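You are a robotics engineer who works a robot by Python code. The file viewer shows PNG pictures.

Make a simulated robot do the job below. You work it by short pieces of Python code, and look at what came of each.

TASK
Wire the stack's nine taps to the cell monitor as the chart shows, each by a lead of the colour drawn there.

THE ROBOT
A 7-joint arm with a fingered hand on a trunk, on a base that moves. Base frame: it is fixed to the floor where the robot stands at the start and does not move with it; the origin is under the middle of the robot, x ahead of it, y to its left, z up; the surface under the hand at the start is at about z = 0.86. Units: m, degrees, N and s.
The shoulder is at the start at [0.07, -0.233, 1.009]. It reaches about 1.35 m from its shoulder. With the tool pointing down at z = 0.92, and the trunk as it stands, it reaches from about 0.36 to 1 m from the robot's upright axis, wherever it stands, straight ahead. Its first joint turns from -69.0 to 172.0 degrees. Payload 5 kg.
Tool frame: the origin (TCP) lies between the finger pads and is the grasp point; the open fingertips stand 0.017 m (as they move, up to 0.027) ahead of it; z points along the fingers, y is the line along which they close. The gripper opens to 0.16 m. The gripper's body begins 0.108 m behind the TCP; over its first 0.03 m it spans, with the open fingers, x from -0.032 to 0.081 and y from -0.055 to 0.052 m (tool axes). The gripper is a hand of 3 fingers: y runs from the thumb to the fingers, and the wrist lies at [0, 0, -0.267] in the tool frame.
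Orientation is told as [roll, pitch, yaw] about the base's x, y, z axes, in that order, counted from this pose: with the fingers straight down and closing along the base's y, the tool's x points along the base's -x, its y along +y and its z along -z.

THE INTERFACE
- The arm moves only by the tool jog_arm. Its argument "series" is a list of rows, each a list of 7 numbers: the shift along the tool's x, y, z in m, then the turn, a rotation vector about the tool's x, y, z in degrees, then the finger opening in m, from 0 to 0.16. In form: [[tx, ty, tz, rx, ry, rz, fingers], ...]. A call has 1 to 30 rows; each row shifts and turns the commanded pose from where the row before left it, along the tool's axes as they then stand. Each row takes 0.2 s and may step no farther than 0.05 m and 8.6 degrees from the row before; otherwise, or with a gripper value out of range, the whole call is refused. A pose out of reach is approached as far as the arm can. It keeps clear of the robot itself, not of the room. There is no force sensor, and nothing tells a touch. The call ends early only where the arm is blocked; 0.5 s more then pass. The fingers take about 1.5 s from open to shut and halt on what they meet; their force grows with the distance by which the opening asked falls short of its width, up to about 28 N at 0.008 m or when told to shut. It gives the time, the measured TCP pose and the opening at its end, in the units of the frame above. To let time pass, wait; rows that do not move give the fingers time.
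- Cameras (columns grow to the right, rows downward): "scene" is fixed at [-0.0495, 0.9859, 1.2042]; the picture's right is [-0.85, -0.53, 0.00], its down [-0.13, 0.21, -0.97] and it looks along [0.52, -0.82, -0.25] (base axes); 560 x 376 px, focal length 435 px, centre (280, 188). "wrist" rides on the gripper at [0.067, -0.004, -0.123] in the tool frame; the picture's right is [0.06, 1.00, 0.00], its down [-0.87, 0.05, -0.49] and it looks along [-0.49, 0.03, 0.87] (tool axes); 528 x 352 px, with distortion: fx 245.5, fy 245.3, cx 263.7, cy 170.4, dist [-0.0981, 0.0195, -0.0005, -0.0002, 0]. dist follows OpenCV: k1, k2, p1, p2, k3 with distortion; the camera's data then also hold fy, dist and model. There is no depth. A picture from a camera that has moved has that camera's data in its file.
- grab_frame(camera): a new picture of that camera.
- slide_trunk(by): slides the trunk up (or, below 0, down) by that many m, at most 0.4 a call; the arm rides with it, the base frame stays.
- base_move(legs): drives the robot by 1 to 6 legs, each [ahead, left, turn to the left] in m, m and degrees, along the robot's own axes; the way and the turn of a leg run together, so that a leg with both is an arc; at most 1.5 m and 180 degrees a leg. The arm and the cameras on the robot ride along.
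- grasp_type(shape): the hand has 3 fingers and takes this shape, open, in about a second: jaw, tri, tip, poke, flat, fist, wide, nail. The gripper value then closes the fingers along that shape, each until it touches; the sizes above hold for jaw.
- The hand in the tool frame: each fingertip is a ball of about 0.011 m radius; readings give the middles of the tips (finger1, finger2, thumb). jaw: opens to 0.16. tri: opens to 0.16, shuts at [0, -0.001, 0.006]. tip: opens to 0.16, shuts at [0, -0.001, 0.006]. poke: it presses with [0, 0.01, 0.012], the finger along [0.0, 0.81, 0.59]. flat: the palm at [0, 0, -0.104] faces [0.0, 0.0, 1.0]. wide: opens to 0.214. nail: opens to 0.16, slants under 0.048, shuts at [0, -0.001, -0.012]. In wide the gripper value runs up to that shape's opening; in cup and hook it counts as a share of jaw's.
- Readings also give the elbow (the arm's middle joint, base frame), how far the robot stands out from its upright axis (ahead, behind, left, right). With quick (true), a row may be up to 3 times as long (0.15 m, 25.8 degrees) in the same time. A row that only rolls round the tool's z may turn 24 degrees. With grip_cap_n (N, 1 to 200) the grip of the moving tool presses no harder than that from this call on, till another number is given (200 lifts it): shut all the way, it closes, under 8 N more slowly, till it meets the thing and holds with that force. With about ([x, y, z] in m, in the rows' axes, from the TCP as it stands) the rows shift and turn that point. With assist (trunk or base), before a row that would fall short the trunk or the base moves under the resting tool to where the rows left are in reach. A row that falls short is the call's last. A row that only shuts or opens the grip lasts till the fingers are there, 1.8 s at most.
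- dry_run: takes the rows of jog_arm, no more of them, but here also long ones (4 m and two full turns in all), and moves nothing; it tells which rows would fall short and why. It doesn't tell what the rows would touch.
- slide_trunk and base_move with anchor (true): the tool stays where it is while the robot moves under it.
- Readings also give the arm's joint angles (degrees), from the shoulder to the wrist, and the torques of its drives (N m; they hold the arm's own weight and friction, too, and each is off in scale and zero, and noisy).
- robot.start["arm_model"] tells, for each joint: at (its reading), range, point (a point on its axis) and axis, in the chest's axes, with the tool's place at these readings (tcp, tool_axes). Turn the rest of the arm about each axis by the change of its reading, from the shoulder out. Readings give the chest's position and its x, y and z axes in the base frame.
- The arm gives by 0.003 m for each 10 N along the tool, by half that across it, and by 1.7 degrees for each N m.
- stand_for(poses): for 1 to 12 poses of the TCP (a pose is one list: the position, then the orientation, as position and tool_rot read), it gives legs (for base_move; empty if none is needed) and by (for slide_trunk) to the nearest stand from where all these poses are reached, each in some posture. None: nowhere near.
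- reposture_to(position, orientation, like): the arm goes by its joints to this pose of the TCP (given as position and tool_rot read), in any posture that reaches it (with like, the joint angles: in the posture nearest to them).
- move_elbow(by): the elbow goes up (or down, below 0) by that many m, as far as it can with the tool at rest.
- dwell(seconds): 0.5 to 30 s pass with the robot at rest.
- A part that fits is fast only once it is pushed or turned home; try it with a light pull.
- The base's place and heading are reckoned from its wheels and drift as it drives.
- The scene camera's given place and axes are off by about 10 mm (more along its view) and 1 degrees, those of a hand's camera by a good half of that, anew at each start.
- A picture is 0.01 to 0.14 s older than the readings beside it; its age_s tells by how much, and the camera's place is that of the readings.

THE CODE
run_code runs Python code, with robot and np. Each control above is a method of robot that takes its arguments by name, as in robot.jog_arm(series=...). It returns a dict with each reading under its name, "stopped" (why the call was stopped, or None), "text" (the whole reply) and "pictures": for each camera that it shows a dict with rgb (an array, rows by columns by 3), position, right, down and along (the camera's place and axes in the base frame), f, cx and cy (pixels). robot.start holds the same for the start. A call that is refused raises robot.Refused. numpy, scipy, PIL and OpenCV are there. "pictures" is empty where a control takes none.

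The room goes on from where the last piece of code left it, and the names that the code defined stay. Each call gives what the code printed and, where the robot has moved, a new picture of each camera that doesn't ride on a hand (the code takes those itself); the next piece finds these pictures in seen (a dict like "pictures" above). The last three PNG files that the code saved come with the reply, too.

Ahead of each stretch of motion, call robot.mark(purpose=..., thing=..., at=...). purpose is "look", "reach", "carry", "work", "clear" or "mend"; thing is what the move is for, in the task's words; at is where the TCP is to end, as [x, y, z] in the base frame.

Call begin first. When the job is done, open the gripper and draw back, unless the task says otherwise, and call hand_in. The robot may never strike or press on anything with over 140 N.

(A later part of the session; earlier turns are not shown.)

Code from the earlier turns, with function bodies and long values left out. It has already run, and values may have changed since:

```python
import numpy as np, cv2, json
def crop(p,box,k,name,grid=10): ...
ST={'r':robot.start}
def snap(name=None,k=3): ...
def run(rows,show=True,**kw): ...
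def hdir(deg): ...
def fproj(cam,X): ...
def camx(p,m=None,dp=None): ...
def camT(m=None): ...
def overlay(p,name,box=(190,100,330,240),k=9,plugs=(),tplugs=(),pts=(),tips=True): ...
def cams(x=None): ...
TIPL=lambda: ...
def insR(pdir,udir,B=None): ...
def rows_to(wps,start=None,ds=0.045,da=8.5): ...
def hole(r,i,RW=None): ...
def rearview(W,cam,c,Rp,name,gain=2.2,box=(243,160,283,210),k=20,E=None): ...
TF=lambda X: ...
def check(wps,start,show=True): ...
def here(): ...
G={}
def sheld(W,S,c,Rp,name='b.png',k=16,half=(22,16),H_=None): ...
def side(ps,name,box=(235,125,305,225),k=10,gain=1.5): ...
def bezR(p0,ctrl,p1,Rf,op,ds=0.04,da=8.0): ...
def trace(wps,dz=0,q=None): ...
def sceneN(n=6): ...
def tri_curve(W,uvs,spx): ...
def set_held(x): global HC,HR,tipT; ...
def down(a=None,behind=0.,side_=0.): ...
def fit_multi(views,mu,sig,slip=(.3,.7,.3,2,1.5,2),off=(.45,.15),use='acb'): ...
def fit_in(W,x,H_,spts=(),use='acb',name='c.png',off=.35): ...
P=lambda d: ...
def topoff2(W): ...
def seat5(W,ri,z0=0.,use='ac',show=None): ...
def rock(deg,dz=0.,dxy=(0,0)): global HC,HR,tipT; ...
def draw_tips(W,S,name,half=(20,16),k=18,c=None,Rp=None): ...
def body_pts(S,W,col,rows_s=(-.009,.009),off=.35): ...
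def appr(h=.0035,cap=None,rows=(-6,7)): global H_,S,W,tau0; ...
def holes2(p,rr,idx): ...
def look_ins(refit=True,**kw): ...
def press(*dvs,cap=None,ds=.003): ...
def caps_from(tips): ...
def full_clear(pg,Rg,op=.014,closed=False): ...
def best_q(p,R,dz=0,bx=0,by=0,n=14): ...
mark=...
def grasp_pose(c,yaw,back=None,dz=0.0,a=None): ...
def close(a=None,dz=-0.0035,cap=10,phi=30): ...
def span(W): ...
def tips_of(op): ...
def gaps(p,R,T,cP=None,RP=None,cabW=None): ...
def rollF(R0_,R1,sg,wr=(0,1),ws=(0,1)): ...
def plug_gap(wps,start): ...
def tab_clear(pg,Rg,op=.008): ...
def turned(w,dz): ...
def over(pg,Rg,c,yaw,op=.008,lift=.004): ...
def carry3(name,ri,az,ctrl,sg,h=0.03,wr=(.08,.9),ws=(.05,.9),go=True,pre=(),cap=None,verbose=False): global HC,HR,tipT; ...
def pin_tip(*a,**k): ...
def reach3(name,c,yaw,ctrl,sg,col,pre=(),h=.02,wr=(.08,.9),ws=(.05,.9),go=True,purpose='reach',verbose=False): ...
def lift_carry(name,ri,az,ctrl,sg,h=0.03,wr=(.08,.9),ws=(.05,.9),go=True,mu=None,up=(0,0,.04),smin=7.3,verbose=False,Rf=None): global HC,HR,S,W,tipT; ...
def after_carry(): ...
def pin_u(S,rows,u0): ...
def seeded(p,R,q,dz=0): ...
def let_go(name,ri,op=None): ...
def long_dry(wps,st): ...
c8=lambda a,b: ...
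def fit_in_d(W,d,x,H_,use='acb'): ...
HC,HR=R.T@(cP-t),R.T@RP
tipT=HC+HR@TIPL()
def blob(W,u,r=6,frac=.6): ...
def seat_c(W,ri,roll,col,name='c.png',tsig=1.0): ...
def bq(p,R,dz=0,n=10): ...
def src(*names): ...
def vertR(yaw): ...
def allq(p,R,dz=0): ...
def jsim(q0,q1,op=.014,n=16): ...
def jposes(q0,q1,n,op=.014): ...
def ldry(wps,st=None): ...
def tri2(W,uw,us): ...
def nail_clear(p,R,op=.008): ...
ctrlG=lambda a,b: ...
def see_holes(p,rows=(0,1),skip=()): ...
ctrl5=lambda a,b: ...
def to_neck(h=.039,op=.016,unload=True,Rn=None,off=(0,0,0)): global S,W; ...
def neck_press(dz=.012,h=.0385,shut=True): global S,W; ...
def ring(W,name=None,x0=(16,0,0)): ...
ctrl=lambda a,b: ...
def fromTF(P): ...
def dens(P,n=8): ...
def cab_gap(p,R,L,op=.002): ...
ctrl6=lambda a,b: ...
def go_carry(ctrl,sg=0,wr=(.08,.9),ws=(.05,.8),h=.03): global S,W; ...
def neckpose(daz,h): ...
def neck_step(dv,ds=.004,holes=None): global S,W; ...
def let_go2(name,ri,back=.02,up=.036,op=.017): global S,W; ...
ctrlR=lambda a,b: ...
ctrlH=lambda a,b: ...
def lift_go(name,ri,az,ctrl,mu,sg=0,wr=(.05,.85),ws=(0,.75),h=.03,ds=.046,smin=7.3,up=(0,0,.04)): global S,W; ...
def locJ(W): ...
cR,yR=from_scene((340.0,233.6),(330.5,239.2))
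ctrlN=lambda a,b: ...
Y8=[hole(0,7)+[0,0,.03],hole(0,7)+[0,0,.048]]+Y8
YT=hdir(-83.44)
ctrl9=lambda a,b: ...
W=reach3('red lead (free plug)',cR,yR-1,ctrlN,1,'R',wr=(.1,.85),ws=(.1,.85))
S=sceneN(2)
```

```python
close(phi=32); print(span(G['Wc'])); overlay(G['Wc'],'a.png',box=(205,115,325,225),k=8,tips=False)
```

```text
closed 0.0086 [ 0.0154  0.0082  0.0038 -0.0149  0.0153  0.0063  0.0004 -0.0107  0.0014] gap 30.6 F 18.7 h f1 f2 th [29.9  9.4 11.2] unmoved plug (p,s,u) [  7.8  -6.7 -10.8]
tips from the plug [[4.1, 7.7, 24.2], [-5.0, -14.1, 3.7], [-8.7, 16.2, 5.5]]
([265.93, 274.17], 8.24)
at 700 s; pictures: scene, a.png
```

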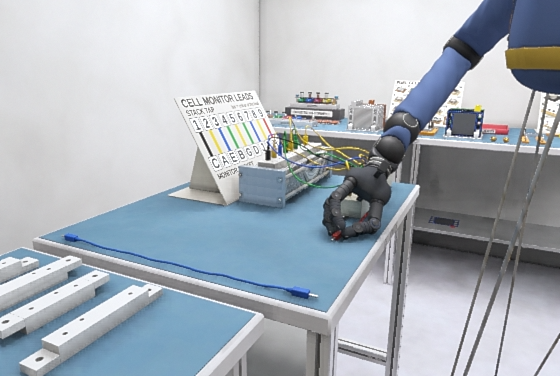

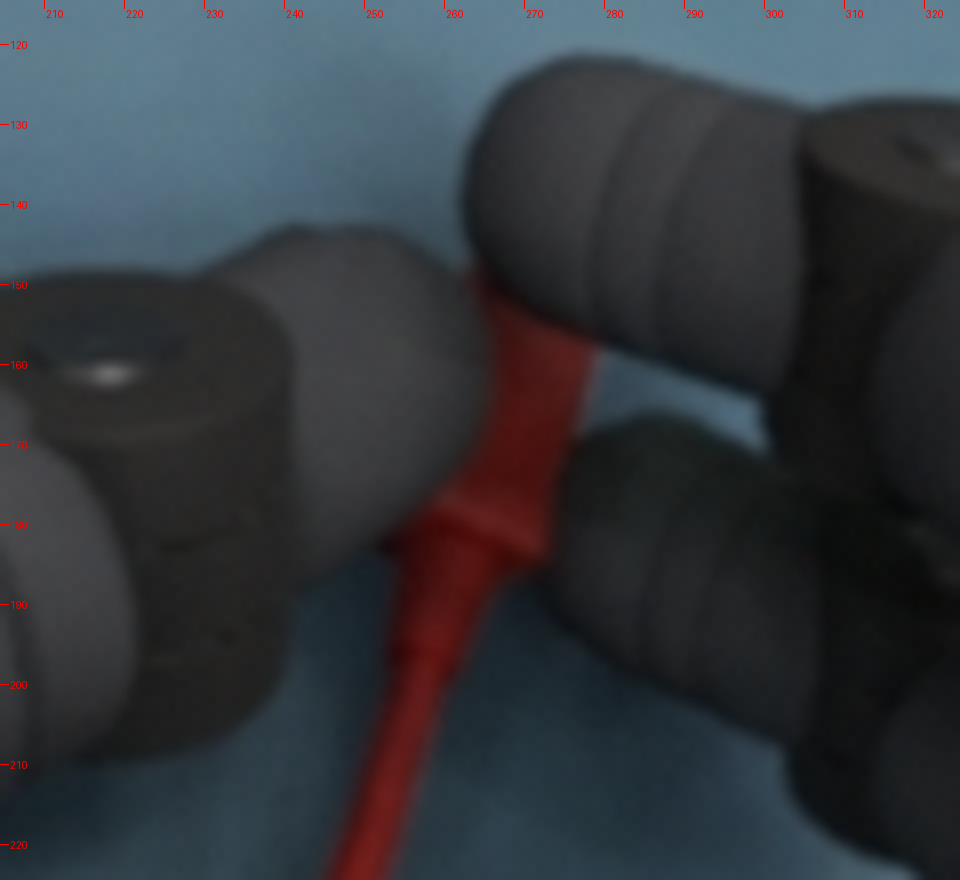

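```python
def lift_go2(name,ri,az,ctrl,mu,off,sg=0,wr=(.05,.85),ws=(0,.75),ds=.046,smin=7.3,up=(0,0,.04),go=True):
    global W,S
    set_held(np.array(mu,float)); G['xid']=G['Wc']['id']; H_=hole(*ri); G.update(H=H_,az=az,ri=ri); t,R=here(); Ri=insR(HR[:,0],hdir(az)); pS=H_+np.array(off)-Ri@tipT; up=np.array(up)
    lift=[(t+[0,0,.007],R,0.0,.0071),(t+[0,0,.02],R,0.0,.0131),(t+up,R,0.0,.025)]
    wps=bezR(t+up,ctrl(t+up,pS),pS,rollF(R,Ri,sg,wr,ws),0.0,da=8.4,ds=ds); d=ldry((lift[-1:]+wps)[:30]); print(len(wps),d); check(wps,(t+up,R)); print('plug gap',plug_gap(wps,(t+up,R)))
    if not go or 'every row' not in d: return wps
    mark('carry',name,H_-Ri@tipT)
    run(rows_to(lift,start=(t,R)),False,grip_cap_n=10)
    W1=snap(); G['W1']=W1; sp=span(W1); print('lifted',sp,W1['op'])
    if sp[1]<smin: side([G['Wc'],W1],'c.png',box=(240,125,295,205),k=10,gain=1.8); return None
    st=here(); r=run(rows_to(bezR(st[0],ctrl(st[0],pS),pS,rollF(st[1],Ri,sg,wr,ws),0.0,da=8.4,ds=ds),start=st,ds=.0499,da=8.59)); print(np.ravel(r['fingertips']))
    W=snap(); S=sceneN(6); G['Ws'],G['Ss']=W,S; print('span',span(W)); after_carry(); return W
mu=np.array([1.5,1,-3.2,-4,-2,1.])
wps=lift_go2('red lead to tap 9',(0,8),-118,ctrl9,mu,YT*.028+[0,0,.016],sg=-1,go=False); trace(wps[::2]+wps[-1:])
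print([ (cab_gap(w[0],w[1],Y8)[0]) for w in wps[-5:]], [ (w[0]+w[1]@tipT-G['H']).round(3).tolist() for w in wps[-5:]])
```

```text
25 every row is in reach
{'stack': (0.037, 'f1'), 'mon': (0.06, 'palm'), 'chart': (0.113, 'th'), 'table': (0.066, 'thP')} ik 0.0 [ 68.  69. -83. 100. -51.  10. -65.]
plug gap (0.037, 0)
[0.29 0.2  0.94] [  53.   52. -105.  124.   -9.   -5.  100.] el [ 0.21 -0.5   1.28] 0.0
[0.29 0.18 1.  ] [  58.   56. -103.  132.  -15.  -10.   94.] el [ 0.2  -0.53  1.33] 0.0
[0.3  0.14 1.06] [  64.   61. -100.  137.  -22.  -11.   85.] el [ 0.19 -0.55  1.37] 0.0
[0.31 0.1  1.11] [ 70.  66. -97. 140. -29.  -9.  76.] el [ 0.16 -0.58  1.42] 0.0
[0.33 0.05 1.15] [ 75.  71. -94. 142. -36.  -4.  65.] el [ 0.13 -0.6   1.46] 0.0
[0.36 0.   1.19] [ 80.  75. -91. 141. -42.   2.  51.] el [ 0.1  -0.61  1.48] 0.0
[ 0.39 -0.05  1.21] [ 84.  78. -88. 138. -48.   8.  34.] el [ 0.07 -0.62  1.5 ] 0.0
[ 0.42 -0.1   1.23] [ 86.  79. -87. 133. -54.  12.  15.] el [ 0.06 -0.62  1.51] 0.0
[ 0.46 -0.15  1.22] [ 87.  79. -86. 127. -58.  13.  -6.] el [ 0.06 -0.62  1.51] 0.0
[ 0.51 -0.2   1.2 ] [ 87.  78. -87. 120. -60.  13. -27.] el [ 0.07 -0.62  1.51] 0.0
[ 0.55 -0.23  1.16] [ 84.  76. -89. 112. -57.  13. -49.] el [ 0.09 -0.61  1.5 ] 0.0
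[ 0.58 -0.25  1.09] [ 80.  72. -92. 105. -52.  13. -60.] el [ 0.12 -0.6   1.48] 0.0
[ 0.59 -0.25  1.02] [ 75.  70. -93. 100. -48.  12. -63.] el [ 0.14 -0.59  1.45] 0.0
[ 0.59 -0.25  1.02] [ 74.  70. -92. 100. -48.  12. -63.] el [ 0.14 -0.59  1.45] 0.0
[127, 97, 63, 27, 12] [[-0.045, -0.011, 0.152], [-0.027, -0.022, 0.121], [-0.011, -0.028, 0.081], [-0.0, -0.029, 0.038], [0.003, -0.028, 0.016]]
at 700 s; pictures: scene
```

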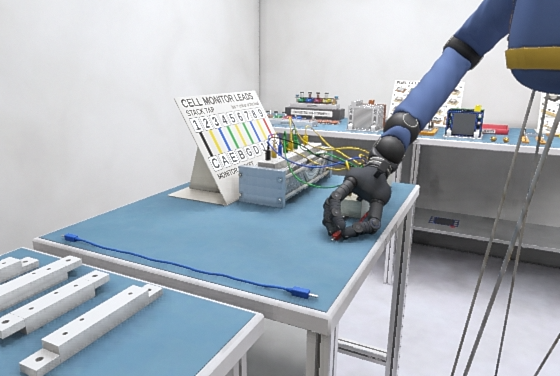

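```python
ctrl9=lambda a,b:[a+[-.02,-.04,.24],np.array([.29,-.15,1.50]),b+[-.03,-.02,.32]]
wps=lift_go2('red lead to tap 9',(0,8),-118,ctrl9,mu,YT*.028+[0,0,.016],sg=-1,ds=.0485,go=False); trace(wps[::2]+wps[-1:])
Ht=hole(1,7)+[0,0,.04]
for w in wps: 
    P=w[0]+w[1]@(HC-HR[:,0]*.025); print(TF(P[None])[0].round(2),round(np.linalg.norm(P-Ht),3),end=' | ')
```

```text
25 would fall short: row 8, 9, 10 (row 8: joint 4 at its end (1 is at the shoulder); short by 0.021 m and 4.0 degrees; another posture of the arm reaches the last pose; with assist the robot looks for a place from which the rows are in reach)
{'stack': (0.037, 'f1'), 'mon': (0.062, 'palm'), 'chart': (0.113, 'th'), 'table': (0.068, 'thP')} ik 0.0443 [ 69.  70. -86. 100. -51.  11. -64.]
plug gap (0.038, 0)
[0.28 0.2  0.94] [  53.   52. -105.  125.   -9.   -5.  100.] el [ 0.21 -0.5   1.28] 0.0
[0.28 0.18 1.02] [  59.   57. -103.  134.  -16.  -11.   96.] el [ 0.2  -0.53  1.33] 0.0
[0.28 0.14 1.09] [  66.   63. -100.  141.  -24.  -12.   88.] el [ 0.18 -0.56  1.39] 0.0
[0.29 0.1  1.16] [ 73.  69. -96. 144. -32.  -8.  81.] el [ 0.15 -0.59  1.44] 0.0207
[0.31 0.05 1.22] [ 81.  75. -91. 144. -40.  -0.  72.] el [ 0.1  -0.61  1.49] 0.0447
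[ 0.33 -0.01  1.27] [ 88.  80. -86. 144. -48.   9.  58.] el [ 0.06 -0.62  1.51] 0.0234
[ 0.36 -0.07  1.3 ] [ 92.  82. -83. 141. -55.  18.  40.] el [ 0.03 -0.63  1.52] 0.0
[ 0.41 -0.13  1.32] [ 94.  83. -81. 134. -61.  21.  17.] el [ 0.02 -0.63  1.53] 0.0
[ 0.46 -0.19  1.3 ] [ 93.  81. -83. 125. -65.  20.  -7.] el [ 0.04 -0.63  1.53] 0.0
[ 0.51 -0.22  1.25] [ 91.  78. -86. 118. -64.  16. -29.] el [ 0.07 -0.62  1.52] 0.0
[ 0.55 -0.24  1.18] [ 86.  76. -89. 111. -59.  15. -52.] el [ 0.09 -0.61  1.5 ] 0.0
[ 0.58 -0.25  1.09] [ 80.  72. -92. 105. -53.  13. -60.] el [ 0.12 -0.6   1.48] 0.0
[ 0.59 -0.25  1.02] [ 75.  70. -94. 100. -48.  12. -63.] el [ 0.14 -0.59  1.45] 0.0
[ 0.59 -0.25  1.02] [ 75.  70. -93. 100. -48.  12. -63.] el [ 0.14 -0.59  1.45] 0.0
[-0.26 -0.14  0.93] 0.389 | [-0.26 -0.12  0.97] 0.377 | [-0.26 -0.11  1.01] 0.367 | [-0.26 -0.09  1.05] 0.359 | [-0.26 -0.07  1.08] 0.354 | [-0.25 -0.05  1.12] 0.351 | [-0.25 -0.03  1.15] 0.351 | [-0.24 -0.01  1.19] 0.354 | [-0.24  0.02  1.22] 0.359 | [-0.23  0.05  1.25] 0.366 | [-0.22  0.07  1.27] 0.374 | [-0.21  0.1   1.3 ] 0.382 | [-0.19  0.13  1.31] 0.389 | [-0.18  0.16  1.33] 0.395 | [-0.16  0.19  1.33] 0.396 | [-0.13  0.22  1.33] 0.393 | [-0.11  0.25  1.31] 0.385 | [-0.09  0.27  1.29] 0.372 | [-0.07  0.29  1.27] 0.355 | [-0.05  0.3   1.23] 0.336 | [-0.04  0.31  1.2 ] 0.316 | [-0.02  0.31  1.16] 0.294 | [-0.01  0.32  1.11] 0.274 | [-0.    0.32  1.06] 0.256 | [0.   0.32 1.04] 0.248 |
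at 700 s; pictures: scene
```

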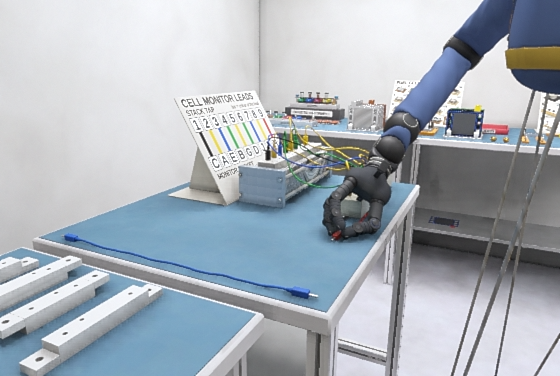

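```python
ctrl9=lambda a,b:[a+[.0,-.06,.2],np.array([.31,-.16,1.45]),b+[-.03,-.02,.28]]
wps=lift_go2('red lead to tap 9',(0,8),-118,ctrl9,mu,YT*.028+[0,0,.016],sg=-1,ds=.0485,ws=(0,.6),go=False); trace(wps[::2]+wps[-1:])
for w in wps: 
    P=w[0]+w[1]@(HC-HR[:,0]*.025); print(TF(P[None])[0].round(2),round(np.linalg.norm(P-Ht),3),end=' | ')
```

```text
25 would fall short: row 9, 10 (row 9: joint 4 at its end (1 is at the shoulder); short by 0.009 m and 2.0 degrees; another posture of the arm reaches the last pose; with assist the robot looks for a place from which the rows are in reach)
{'stack': (0.037, 'f1'), 'mon': (0.061, 'palm'), 'chart': (0.113, 'th'), 'table': (0.067, 'thP')} ik 0.0213 [ 70.  70. -86. 100. -50.  11. -64.]
plug gap (0.037, 0)
[0.29 0.2  0.94] [  53.   52. -105.  125.   -9.   -6.  100.] el [ 0.21 -0.5   1.28] 0.0
[0.29 0.17 1.01] [  59.   58. -103.  133.  -16.  -11.   95.] el [ 0.2  -0.53  1.34] 0.0
[0.29 0.13 1.07] [  65.   63. -100.  139.  -24.  -12.   87.] el [ 0.18 -0.56  1.39] 0.0
[0.3  0.08 1.13] [ 72.  68. -97. 143. -33. -10.  79.] el [ 0.15 -0.59  1.44] 0.0
[0.32 0.04 1.18] [ 79.  73. -93. 144. -41.  -4.  70.] el [ 0.11 -0.61  1.48] 0.0207
[ 0.34 -0.01  1.22] [ 86.  77. -88. 144. -49.   3.  58.] el [ 0.08 -0.62  1.5 ] 0.0131
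[ 0.37 -0.07  1.26] [ 91.  80. -85. 142. -57.   9.  41.] el [ 0.05 -0.63  1.52] 0.0
[ 0.41 -0.13  1.28] [ 93.  80. -84. 136. -63.  13.  21.] el [ 0.05 -0.63  1.53] 0.0
[ 0.46 -0.18  1.27] [ 93.  80. -84. 128. -65.  15.  -4.] el [ 0.05 -0.63  1.52] 0.0
[ 0.51 -0.22  1.23] [ 90.  79. -87. 119. -63.  15. -28.] el [ 0.06 -0.62  1.52] 0.0
[ 0.55 -0.24  1.17] [ 86.  76. -90. 112. -59.  14. -50.] el [ 0.09 -0.62  1.5 ] 0.0
[ 0.58 -0.25  1.09] [ 81.  72. -93. 105. -53.  13. -60.] el [ 0.12 -0.6   1.48] 0.0
[ 0.59 -0.25  1.02] [ 76.  70. -94. 100. -47.  12. -63.] el [ 0.14 -0.59  1.45] 0.0
[ 0.59 -0.25  1.02] [ 75.  70. -93. 100. -48.  12. -63.] el [ 0.14 -0.59  1.45] 0.0
[-0.25 -0.13  0.93] 0.386 | [-0.25 -0.11  0.96] 0.369 | [-0.25 -0.1   1.  ] 0.355 | [-0.25 -0.08  1.03] 0.344 | [-0.25 -0.06  1.06] 0.334 | [-0.24 -0.04  1.09] 0.328 | [-0.24 -0.02  1.12] 0.324 | [-0.23  0.01  1.15] 0.323 | [-0.23  0.03  1.18] 0.325 | [-0.22  0.05  1.21] 0.329 | [-0.21  0.08  1.23] 0.335 | [-0.2   0.1   1.25] 0.342 | [-0.19  0.13  1.27] 0.349 | [-0.17  0.16  1.28] 0.355 | [-0.16  0.19  1.29] 0.359 | [-0.14  0.22  1.29] 0.361 | [-0.12  0.24  1.29] 0.357 | [-0.09  0.26  1.27] 0.35 | [-0.07  0.28  1.25] 0.339 | [-0.06  0.29  1.22] 0.324 | [-0.04  0.3   1.19] 0.308 | [-0.03  0.31  1.15] 0.29 | [-0.01  0.32  1.11] 0.272 | [-0.    0.32  1.06] 0.255 | [0.   0.32 1.04] 0.248 |
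at 700 s; pictures: scene
```

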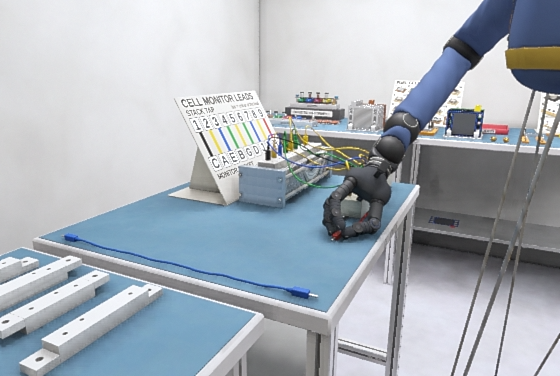

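```python
ctrl9=lambda a,b:[a+[.04,-.06,.2],np.array([.33,-.16,1.44]),b+[-.04,-.02,.28]]
wps=lift_go2('red lead to tap 9',(0,8),-118,ctrl9,mu,YT*.028+[0,0,.016],sg=-1,ds=.0485,ws=(0,.8),go=False); trace(wps[4:14])
for w in wps: 
    P=w[0]+w[1]@(HC-HR[:,0]*.025); print(TF(P[None])[0].round(2),round(np.linalg.norm(P-Ht),3),end=' | ')
```

```text
25 every row is in reach
{'stack': (0.037, 'f1'), 'mon': (0.059, 'palm'), 'chart': (0.113, 'th'), 'table': (0.067, 'thP')} ik 0.0 [ 68.  69. -84. 100. -51.  10. -65.]
plug gap (0.036, 0)
[0.31 0.13 1.07] [  69.   62. -105.  136.  -20.   -8.   86.] el [ 0.19 -0.56  1.4 ] 0.0
[0.32 0.11 1.1 ] [  71.   65. -102.  138.  -24.   -7.   81.] el [ 0.17 -0.57  1.42] 0.0
[0.32 0.09 1.12] [  74.   68. -100.  140.  -29.   -5.   76.] el [ 0.15 -0.59  1.44] 0.0
[0.33 0.06 1.15] [ 76.  71. -97. 141. -33.  -2.  71.] el [ 0.13 -0.6   1.46] 0.0
[0.34 0.04 1.17] [ 79.  73. -94. 141. -37.   1.  65.] el [ 0.11 -0.61  1.47] 0.0
[0.35 0.01 1.2 ] [ 81.  76. -92. 141. -40.   4.  59.] el [ 0.09 -0.61  1.48] 0.0
[ 0.36 -0.01  1.22] [ 83.  78. -89. 141. -44.   7.  52.] el [ 0.07 -0.62  1.5 ] 0.0
[ 0.37 -0.04  1.24] [ 85.  79. -87. 140. -47.  11.  44.] el [ 0.06 -0.62  1.5 ] 0.0
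[ 0.38 -0.07  1.26] [ 87.  81. -85. 138. -51.  14.  35.] el [ 0.04 -0.63  1.51] 0.0
[ 0.4  -0.1   1.27] [ 88.  82. -84. 135. -54.  17.  25.] el [ 0.03 -0.63  1.51] 0.0
[-0.25 -0.13  0.92] 0.386 | [-0.24 -0.11  0.96] 0.368 | [-0.24 -0.1   1.  ] 0.354 | [-0.23 -0.08  1.03] 0.342 | [-0.23 -0.06  1.06] 0.332 | [-0.22 -0.04  1.09] 0.325 | [-0.22 -0.02  1.12] 0.321 | [-0.21  0.01  1.15] 0.32 | [-0.21  0.03  1.18] 0.321 | [-0.2   0.05  1.2 ] 0.325 | [-0.19  0.08  1.23] 0.331 | [-0.18  0.1   1.25] 0.339 | [-0.17  0.13  1.27] 0.346 | [-0.16  0.16  1.28] 0.353 | [-0.14  0.19  1.29] 0.358 | [-0.13  0.22  1.29] 0.36 | [-0.11  0.24  1.28] 0.357 | [-0.09  0.27  1.27] 0.349 | [-0.07  0.28  1.25] 0.337 | [-0.06  0.3   1.22] 0.323 | [-0.04  0.3   1.19] 0.306 | [-0.03  0.31  1.15] 0.288 | [-0.01  0.32  1.11] 0.27 | [-0.    0.32  1.06] 0.255 | [0.   0.32 1.04] 0.248 |
at 700 s; pictures: scene
```

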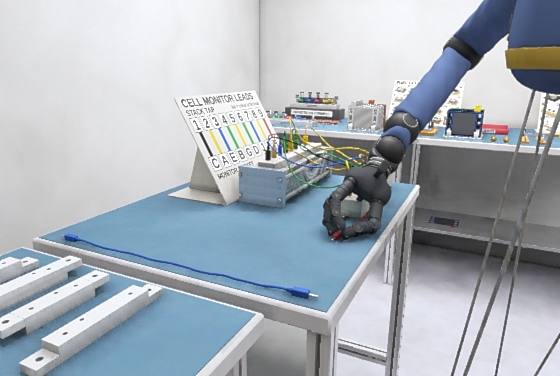

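```python
r=lift_go2('red lead to tap 9',(0,8),-118,ctrl9,mu,YT*.028+[0,0,.016],sg=-1,ds=.0485,ws=(0,.8))
```

```text
25 every row is in reach
{'stack': (0.037, 'f1'), 'mon': (0.059, 'palm'), 'chart': (0.113, 'th'), 'table': (0.067, 'thP')} ik 0.0 [ 68.  69. -84. 100. -51.  10. -65.]
plug gap (0.036, 0)
lifted ([260.96, 271.38], 10.42) 0.006
t 707.5 stop None p [0.5929, -0.2458, 1.0234] rot [-15.9, -29.0, 97.6] op 0.0029 q [82.7, 69.5, -103.1, 101.2, -44.4, 12.8, -61.3]
[ 0.0155  0.0087  0.0055 -0.0151  0.0131  0.0058  0.0006 -0.013   0.005 ]
span ([261.91, 269.44], 7.53)
holes [] dp [0.  0.3 0.  0.  0.  0. ] res None
scene tip [312.34 137.48] root [312.46 132.49]
at 708 s; pictures: scene, a.png, b.png, c.png
```

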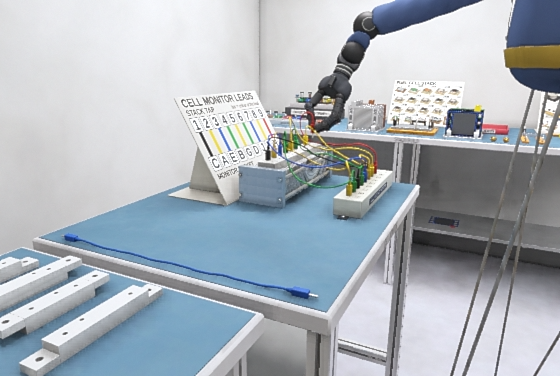

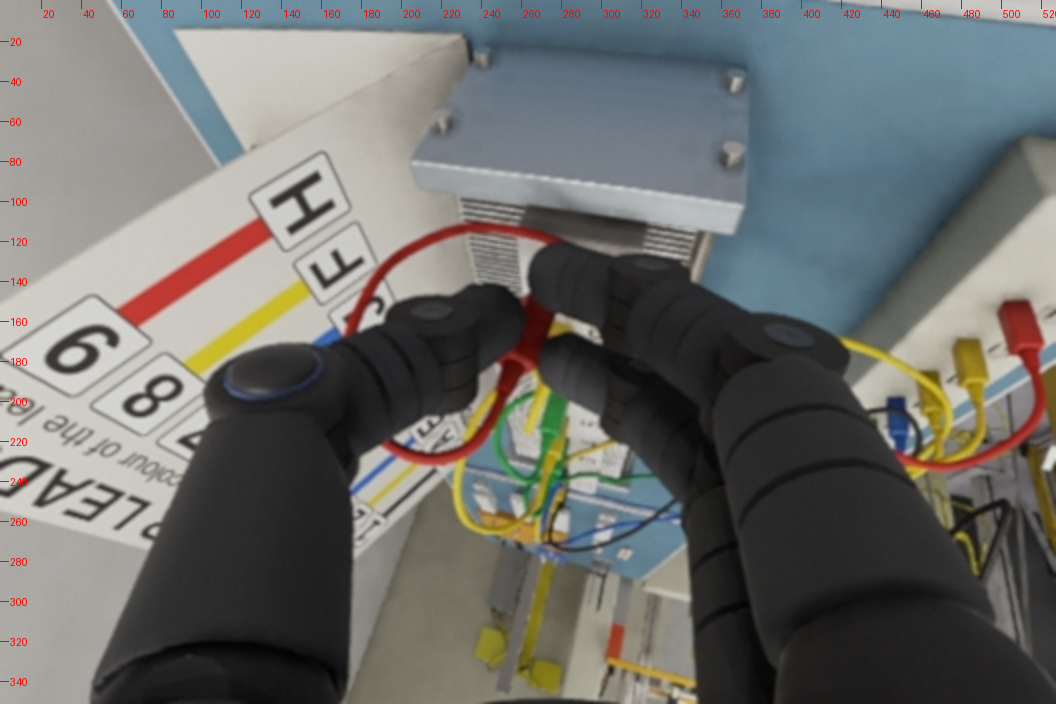

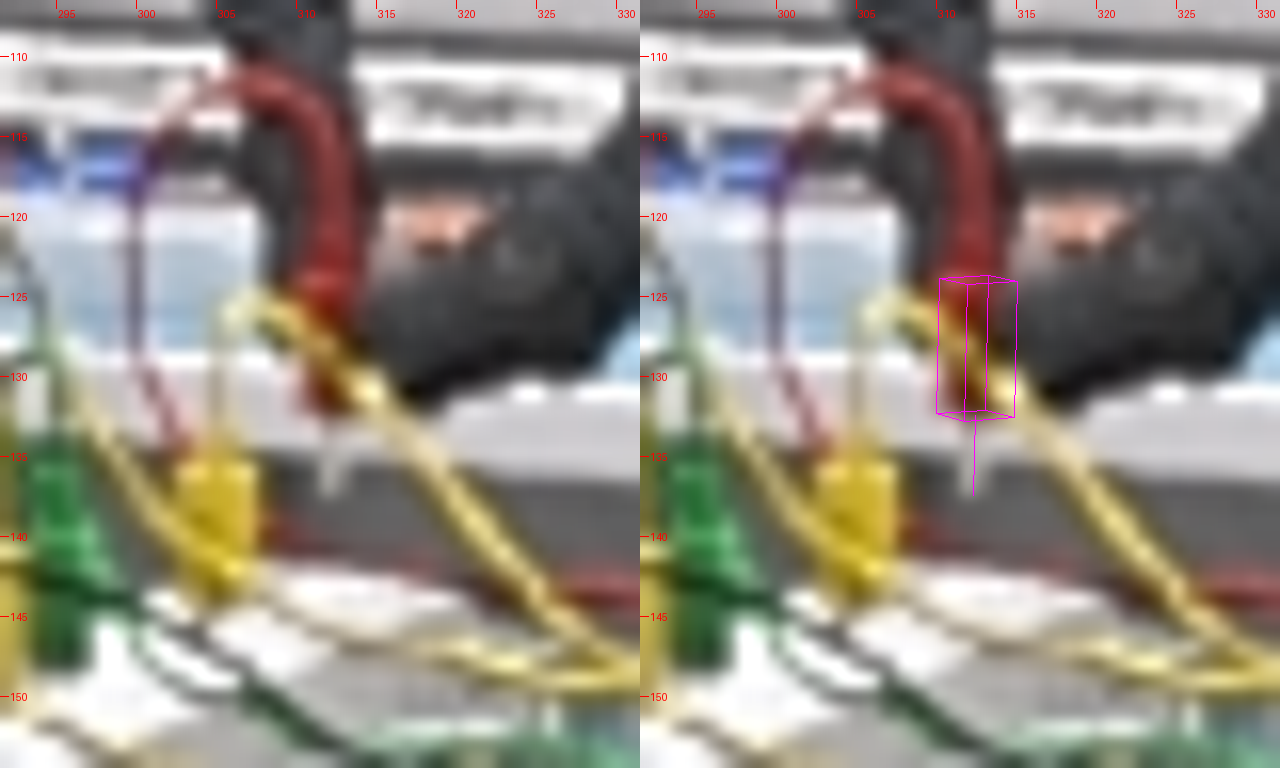

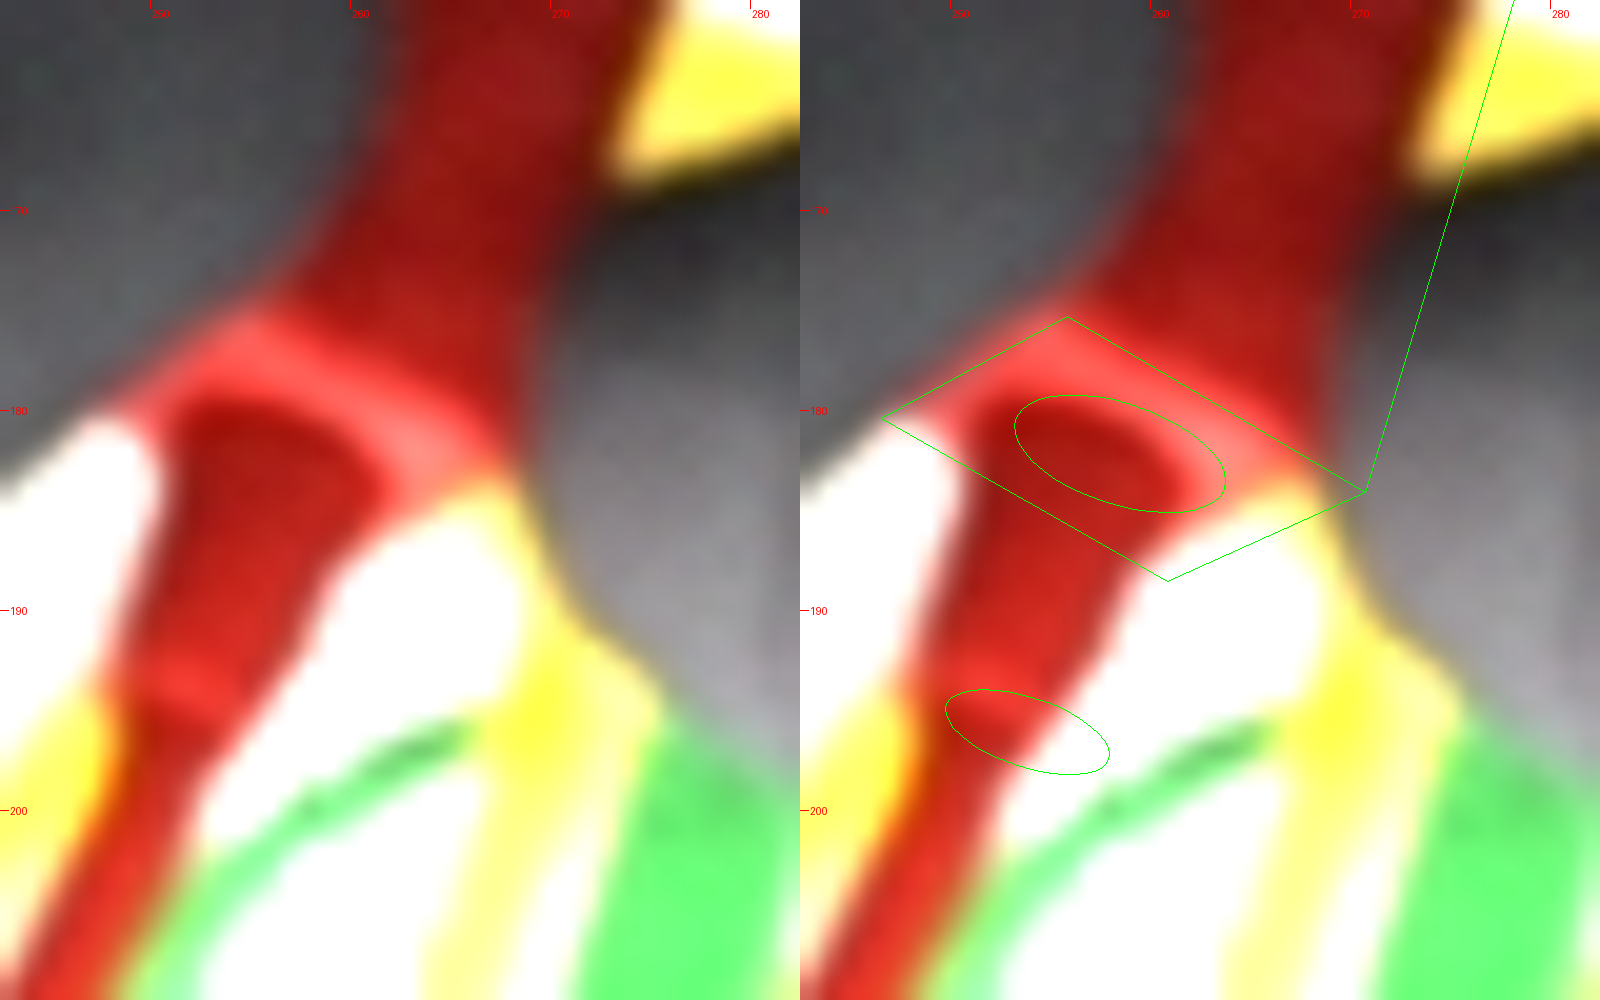

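```python
f=S['f32']; print(np.arange(308,317))
for v in range(121,143): print(v,f[v,308:317,1].round().astype(int),(f[v,308:317,0]-f[v,308:317,1]).round().astype(int))
print(fproj(cams(),hole(0,8))[0])
```

```text
[308 309 310 311 312 313 314 315 316]
121 [141  68  62  56  63  58  51  92 168] [-2  2 17 47 76 72 44 25 25]
122 [130  64  59  50  48  53  57 122 156] [-4  4 23 55 83 79 49 26 21]
123 [116  57  56  51  44  45  54 122 139] [-3 12 37 69 90 83 52 26 15]
124 [122  54  68  86  72  59  65 103 103] [ 3 23 52 83 96 83 50 22  8]
125 [178 106  80  60  42  47  68  79  78] [ 9 27 56 84 92 75 42 15  4]
126 [195 200 157  77  33  40  57  60  69] [ 9 23 46 70 77 61 31  9  1]
127 [127 142 172 114  69  40  53  57  59] [ 1 13 32 49 56 45 23  6  0]
128 [170  99 131 139 135  64  36  49  54] [-4  7 23 36 39 32 18  7  1]
129 [255 180 165 110 108  92  74  72  61] [ 0  8 24 36 36 28 18  8  2]
130 [225 227 184  90  75 129 171 167  80] [ 2 11 29 44 43 32 21 12  5]
131 [199 203 157  76  39  98 212 244 116] [ 4 12 31 48 49 36 24 11 10]
132 [197 197 156 102  56  71 142 199 156] [ 4 10 24 38 40 31 22 17 15]
133 [200 202 195 188 132 144 169 191 188] [ 4  5 12 20 22 18 14 14 16]
134 [196 198 200 204 175 190 204 202 180] [ 4  2  4  7  8  8  7  9 13]
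135 [102 105 121 138 166 176 160 160 164] [6 2 1 2 4 4 4 5 9]
136 [ 96  60  70  93 165 137  94  92  97] [10  3  0  1  3  3  2  2  6]
137 [ 89  63  70  93 149 118  90  90  94] [16  7  2  1  2  2  1  1  2]
138 [93 64 70 85 99 95 95 97 99] [28 20 10  4  2  2  1  0  1]
139 [106  71  72  84  87  92  95  98  98] [41 38 26 13  6  3  2  1  1]
140 [78 58 67 78 84 90 94 96 97] [41 45 38 25 14  9  6  5  5]
141 [100  78  66  70  72  82  88  88  88] [28 32 32 27 20 15 12 12 15]
142 [198 173 154 161 152 144 117 106 102] [17 16 16 17 16 13 12 14 21]
[309.1667 143.2485]
at 708 s; pictures: none, as the robot has not moved
```

```python
W1_=W; sp1=[(.0255,(312.38,136.3),(.12,9)),(.0285,(312.3,137.35),(.3,.25))]
print(TIPL()); fit_multi([(W1_,sp1)],mu,[1.5,1.5,1.5,6,4,4],off=(.05,.1),use='acrb'); sheld(W,S,HC,HR,half=(20,24),k=16); rearview(W,camT(),HC,HR,'c.png',1.5)
crop(W,(200,90,340,200),8,'a.png',grid=10); print(fproj(camx(W),hole(0,8))[0],fproj(camx(W),hole(0,6))[0],fproj(camx(W),hole(1,8))[0])
```

```text
[0.0295 0.     0.    ]
[[ 1.5  1.5 -4.2 -4.6 -1.8 -2.1]] off 0.05 tip-hole [  2.61 -24.97  14.66] +- [0.7 1.4 0.6]
scene tip [312.33 137.54] root [312.3  132.52]
[280.6221 140.0321] [280.8955 182.3612] [536.3895 128.8924]
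at 708 s; pictures: b.png, c.png, a.png
```

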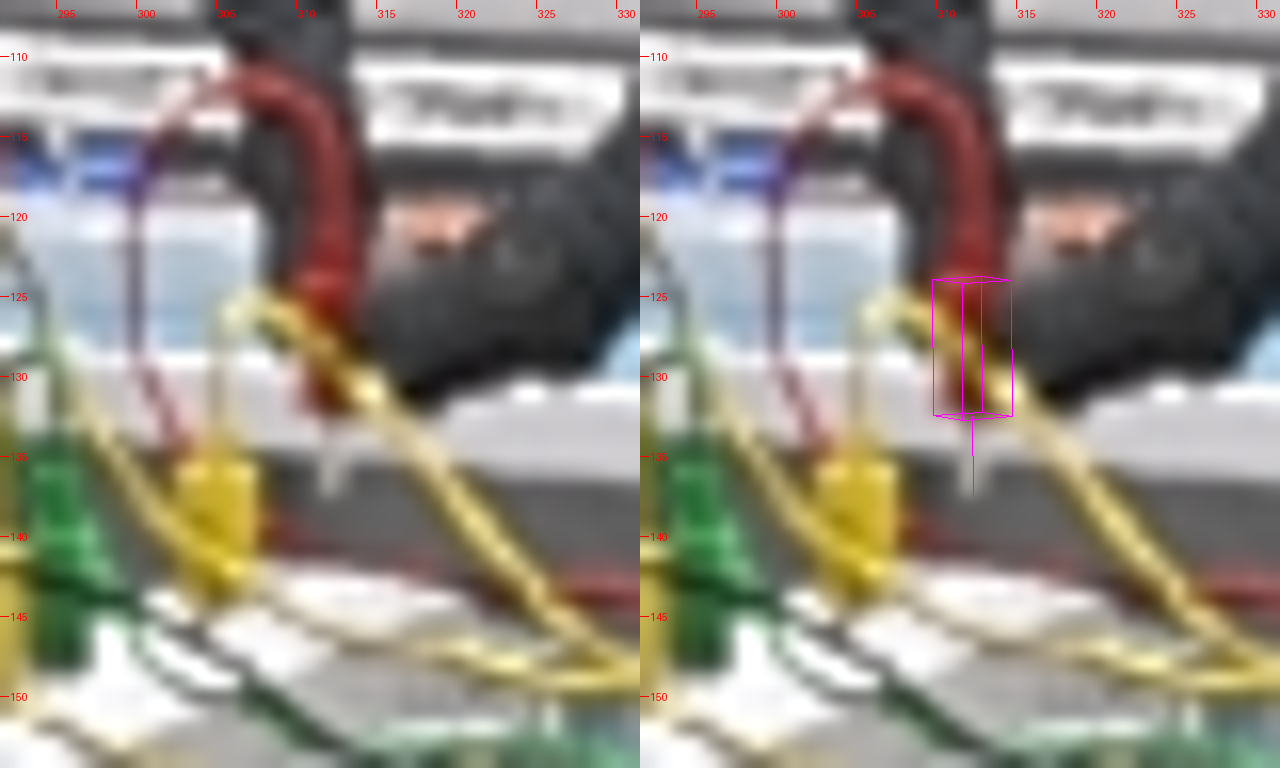

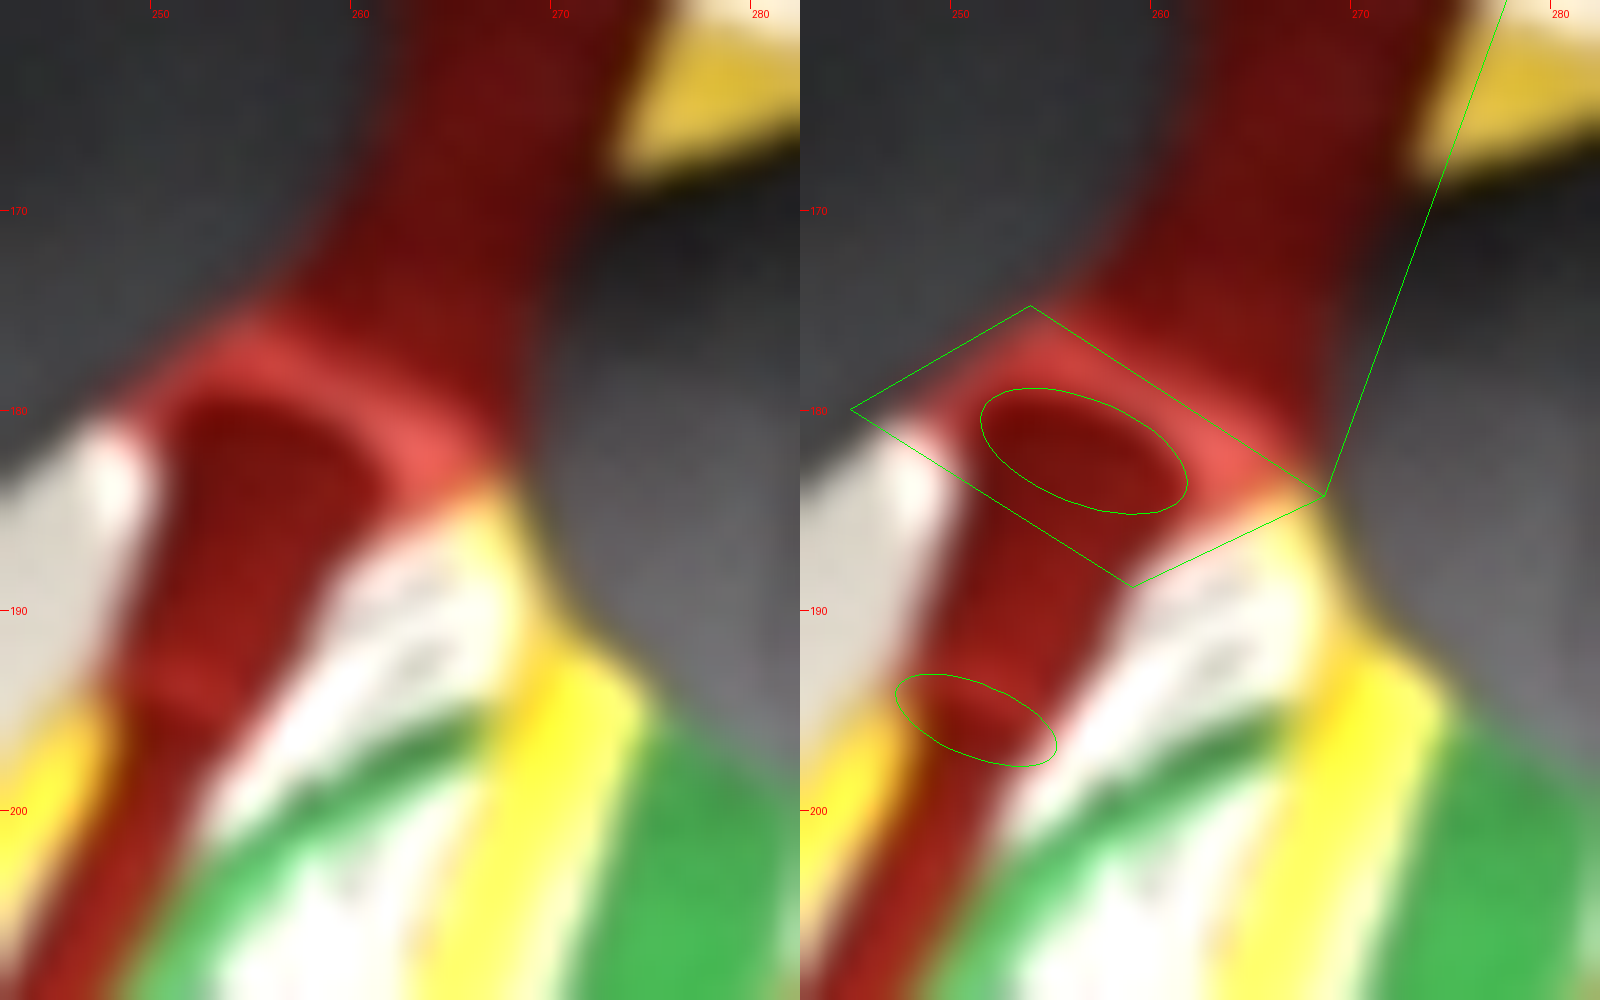

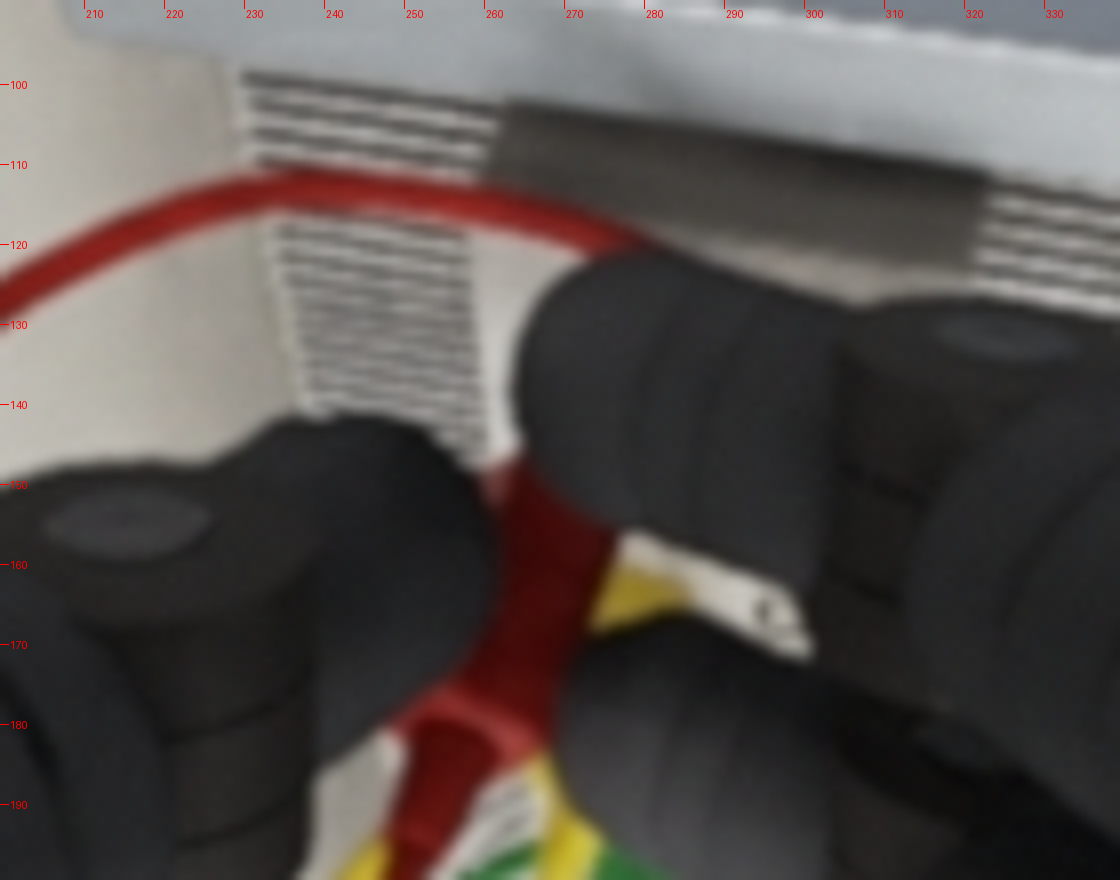

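```python
spx=[(312,120),(311.5,114),(308,111.7),(303,113),(300,118),(300,125),(300.3,130),(302.5,134),(305,137),(308.5,139.5),(312,141),(317,142),(323,143),(330,143.2),(338,143)]
RL=tri_curve(W,[(240,205),(220,228),(198,224),(175,160),(185,140),(200,126),(215,117),(235,113),(255,115),(270,118),(277,120)],spx)
crop(S,(290,100,385,175),12,'a.png',grid=5)
```

```text
(240, 205) [0.022 0.263 1.024] 0.0
(220, 228) [0.027 0.276 1.051] 0.0
(198, 224) [0.028 0.312 1.062] 0.0
(175, 160) [0.051 0.33  1.032] 0.1
(185, 140) [0.026 0.368 1.042] 0.0
(200, 126) [0.048 0.329 1.002] 0.1
(215, 117) [0.041 0.328 0.992] 0.0
(235, 113) [0.03  0.325 0.982] 0.1
(255, 115) [0.018 0.32  0.976] 0.1
(270, 118) [0.007 0.316 0.974] 0.1
(277, 120) [0.002 0.314 0.973] 0.1
at 708 s; pictures: a.png
```

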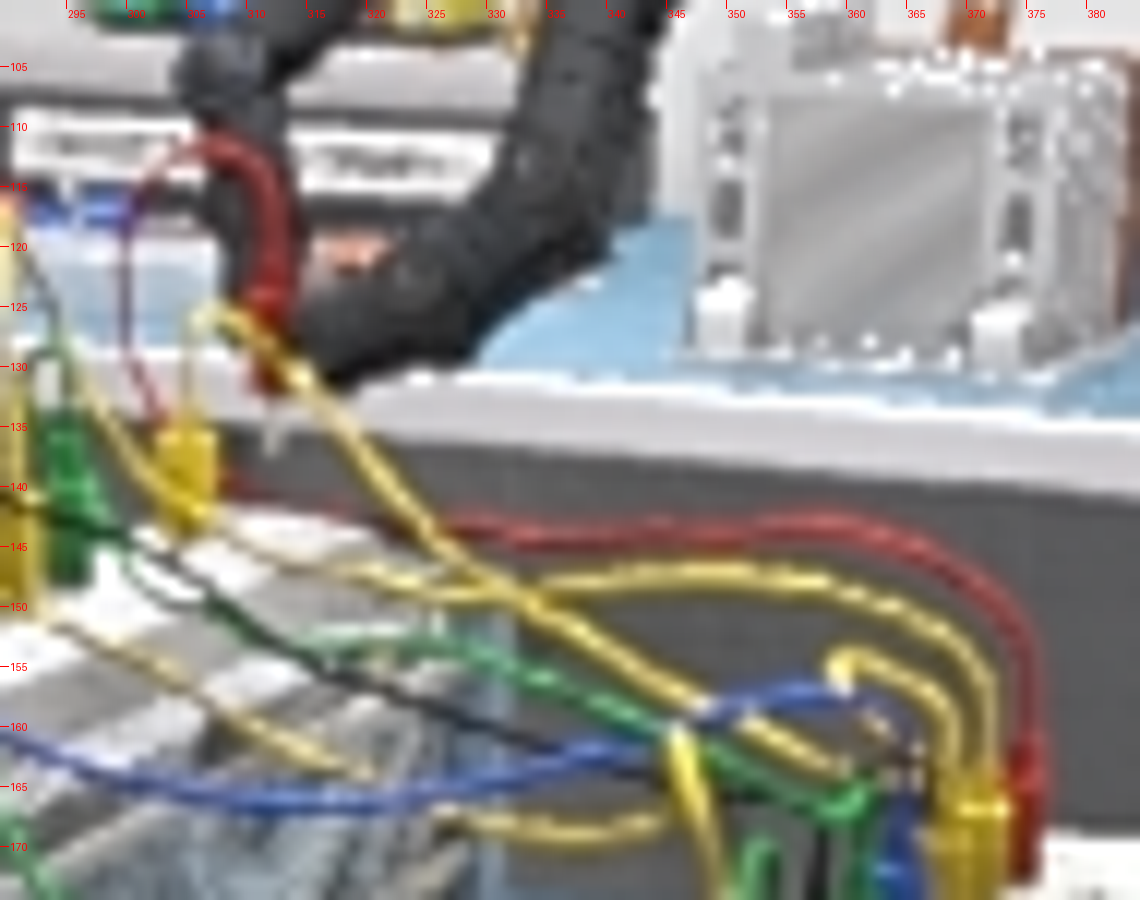

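```python
try: sp2=appr(h=.004)
except Exception as e: print('ERR',e)
print(span(W))
```

```text
holes [] dp [0.  0.3 0.  0.  0.  0. ] res None
[ 1.65 -1.88  6.01] [ 0.0155  0.0087  0.0055 -0.0156  0.0128  0.008  -0.0002 -0.0131  0.0041]
scene tip [309.04 141.23] root [309.17 136.19]
hole 309.17 143.25
[306 307 308 309 310 311 312 313 314]
137 [166 164 103  81  87  90 132 181 124] [181 183  89  63  70  93 149 118  90]
138 [158 162 133 113  94  88  97 144 176] [175 176  93  64  70  85  99  95  95]
139 [156 153 148 123  95  90  90 116 165] [177 177 106  71  72  84  87  92  95]
140 [147 149 156 123  92  91  93  95 132] [167 168  78  58  67  78  84  90  94]
141 [168 142 139 102  80  86  89  87 102] [174 156 100  78  66  70  72  82  88]
142 [228 213 184 125  96  93  78  70  86] [224 207 198 173 154 161 152 144 117]
143 [139 188 187 191 210 204 165 143 126] [149 183 200 210 239 253 247 245 245]
144 [117 166 156 183 217 223 220 231 224] [130 168 162 193 235 252 245 234 238]
145 [211 245 235 165 180 218 225 233 234] [205 229 233 174 179 214 231 234 238]
-0.009 129 305.41 310.58 centre 308.0 model 309.7
0.009 135 305.5 310.77 centre 308.13 model 309.55
([262.92, 270.28], 7.36)
at 709 s; pictures: scene, a.png, b.png, c.png
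```

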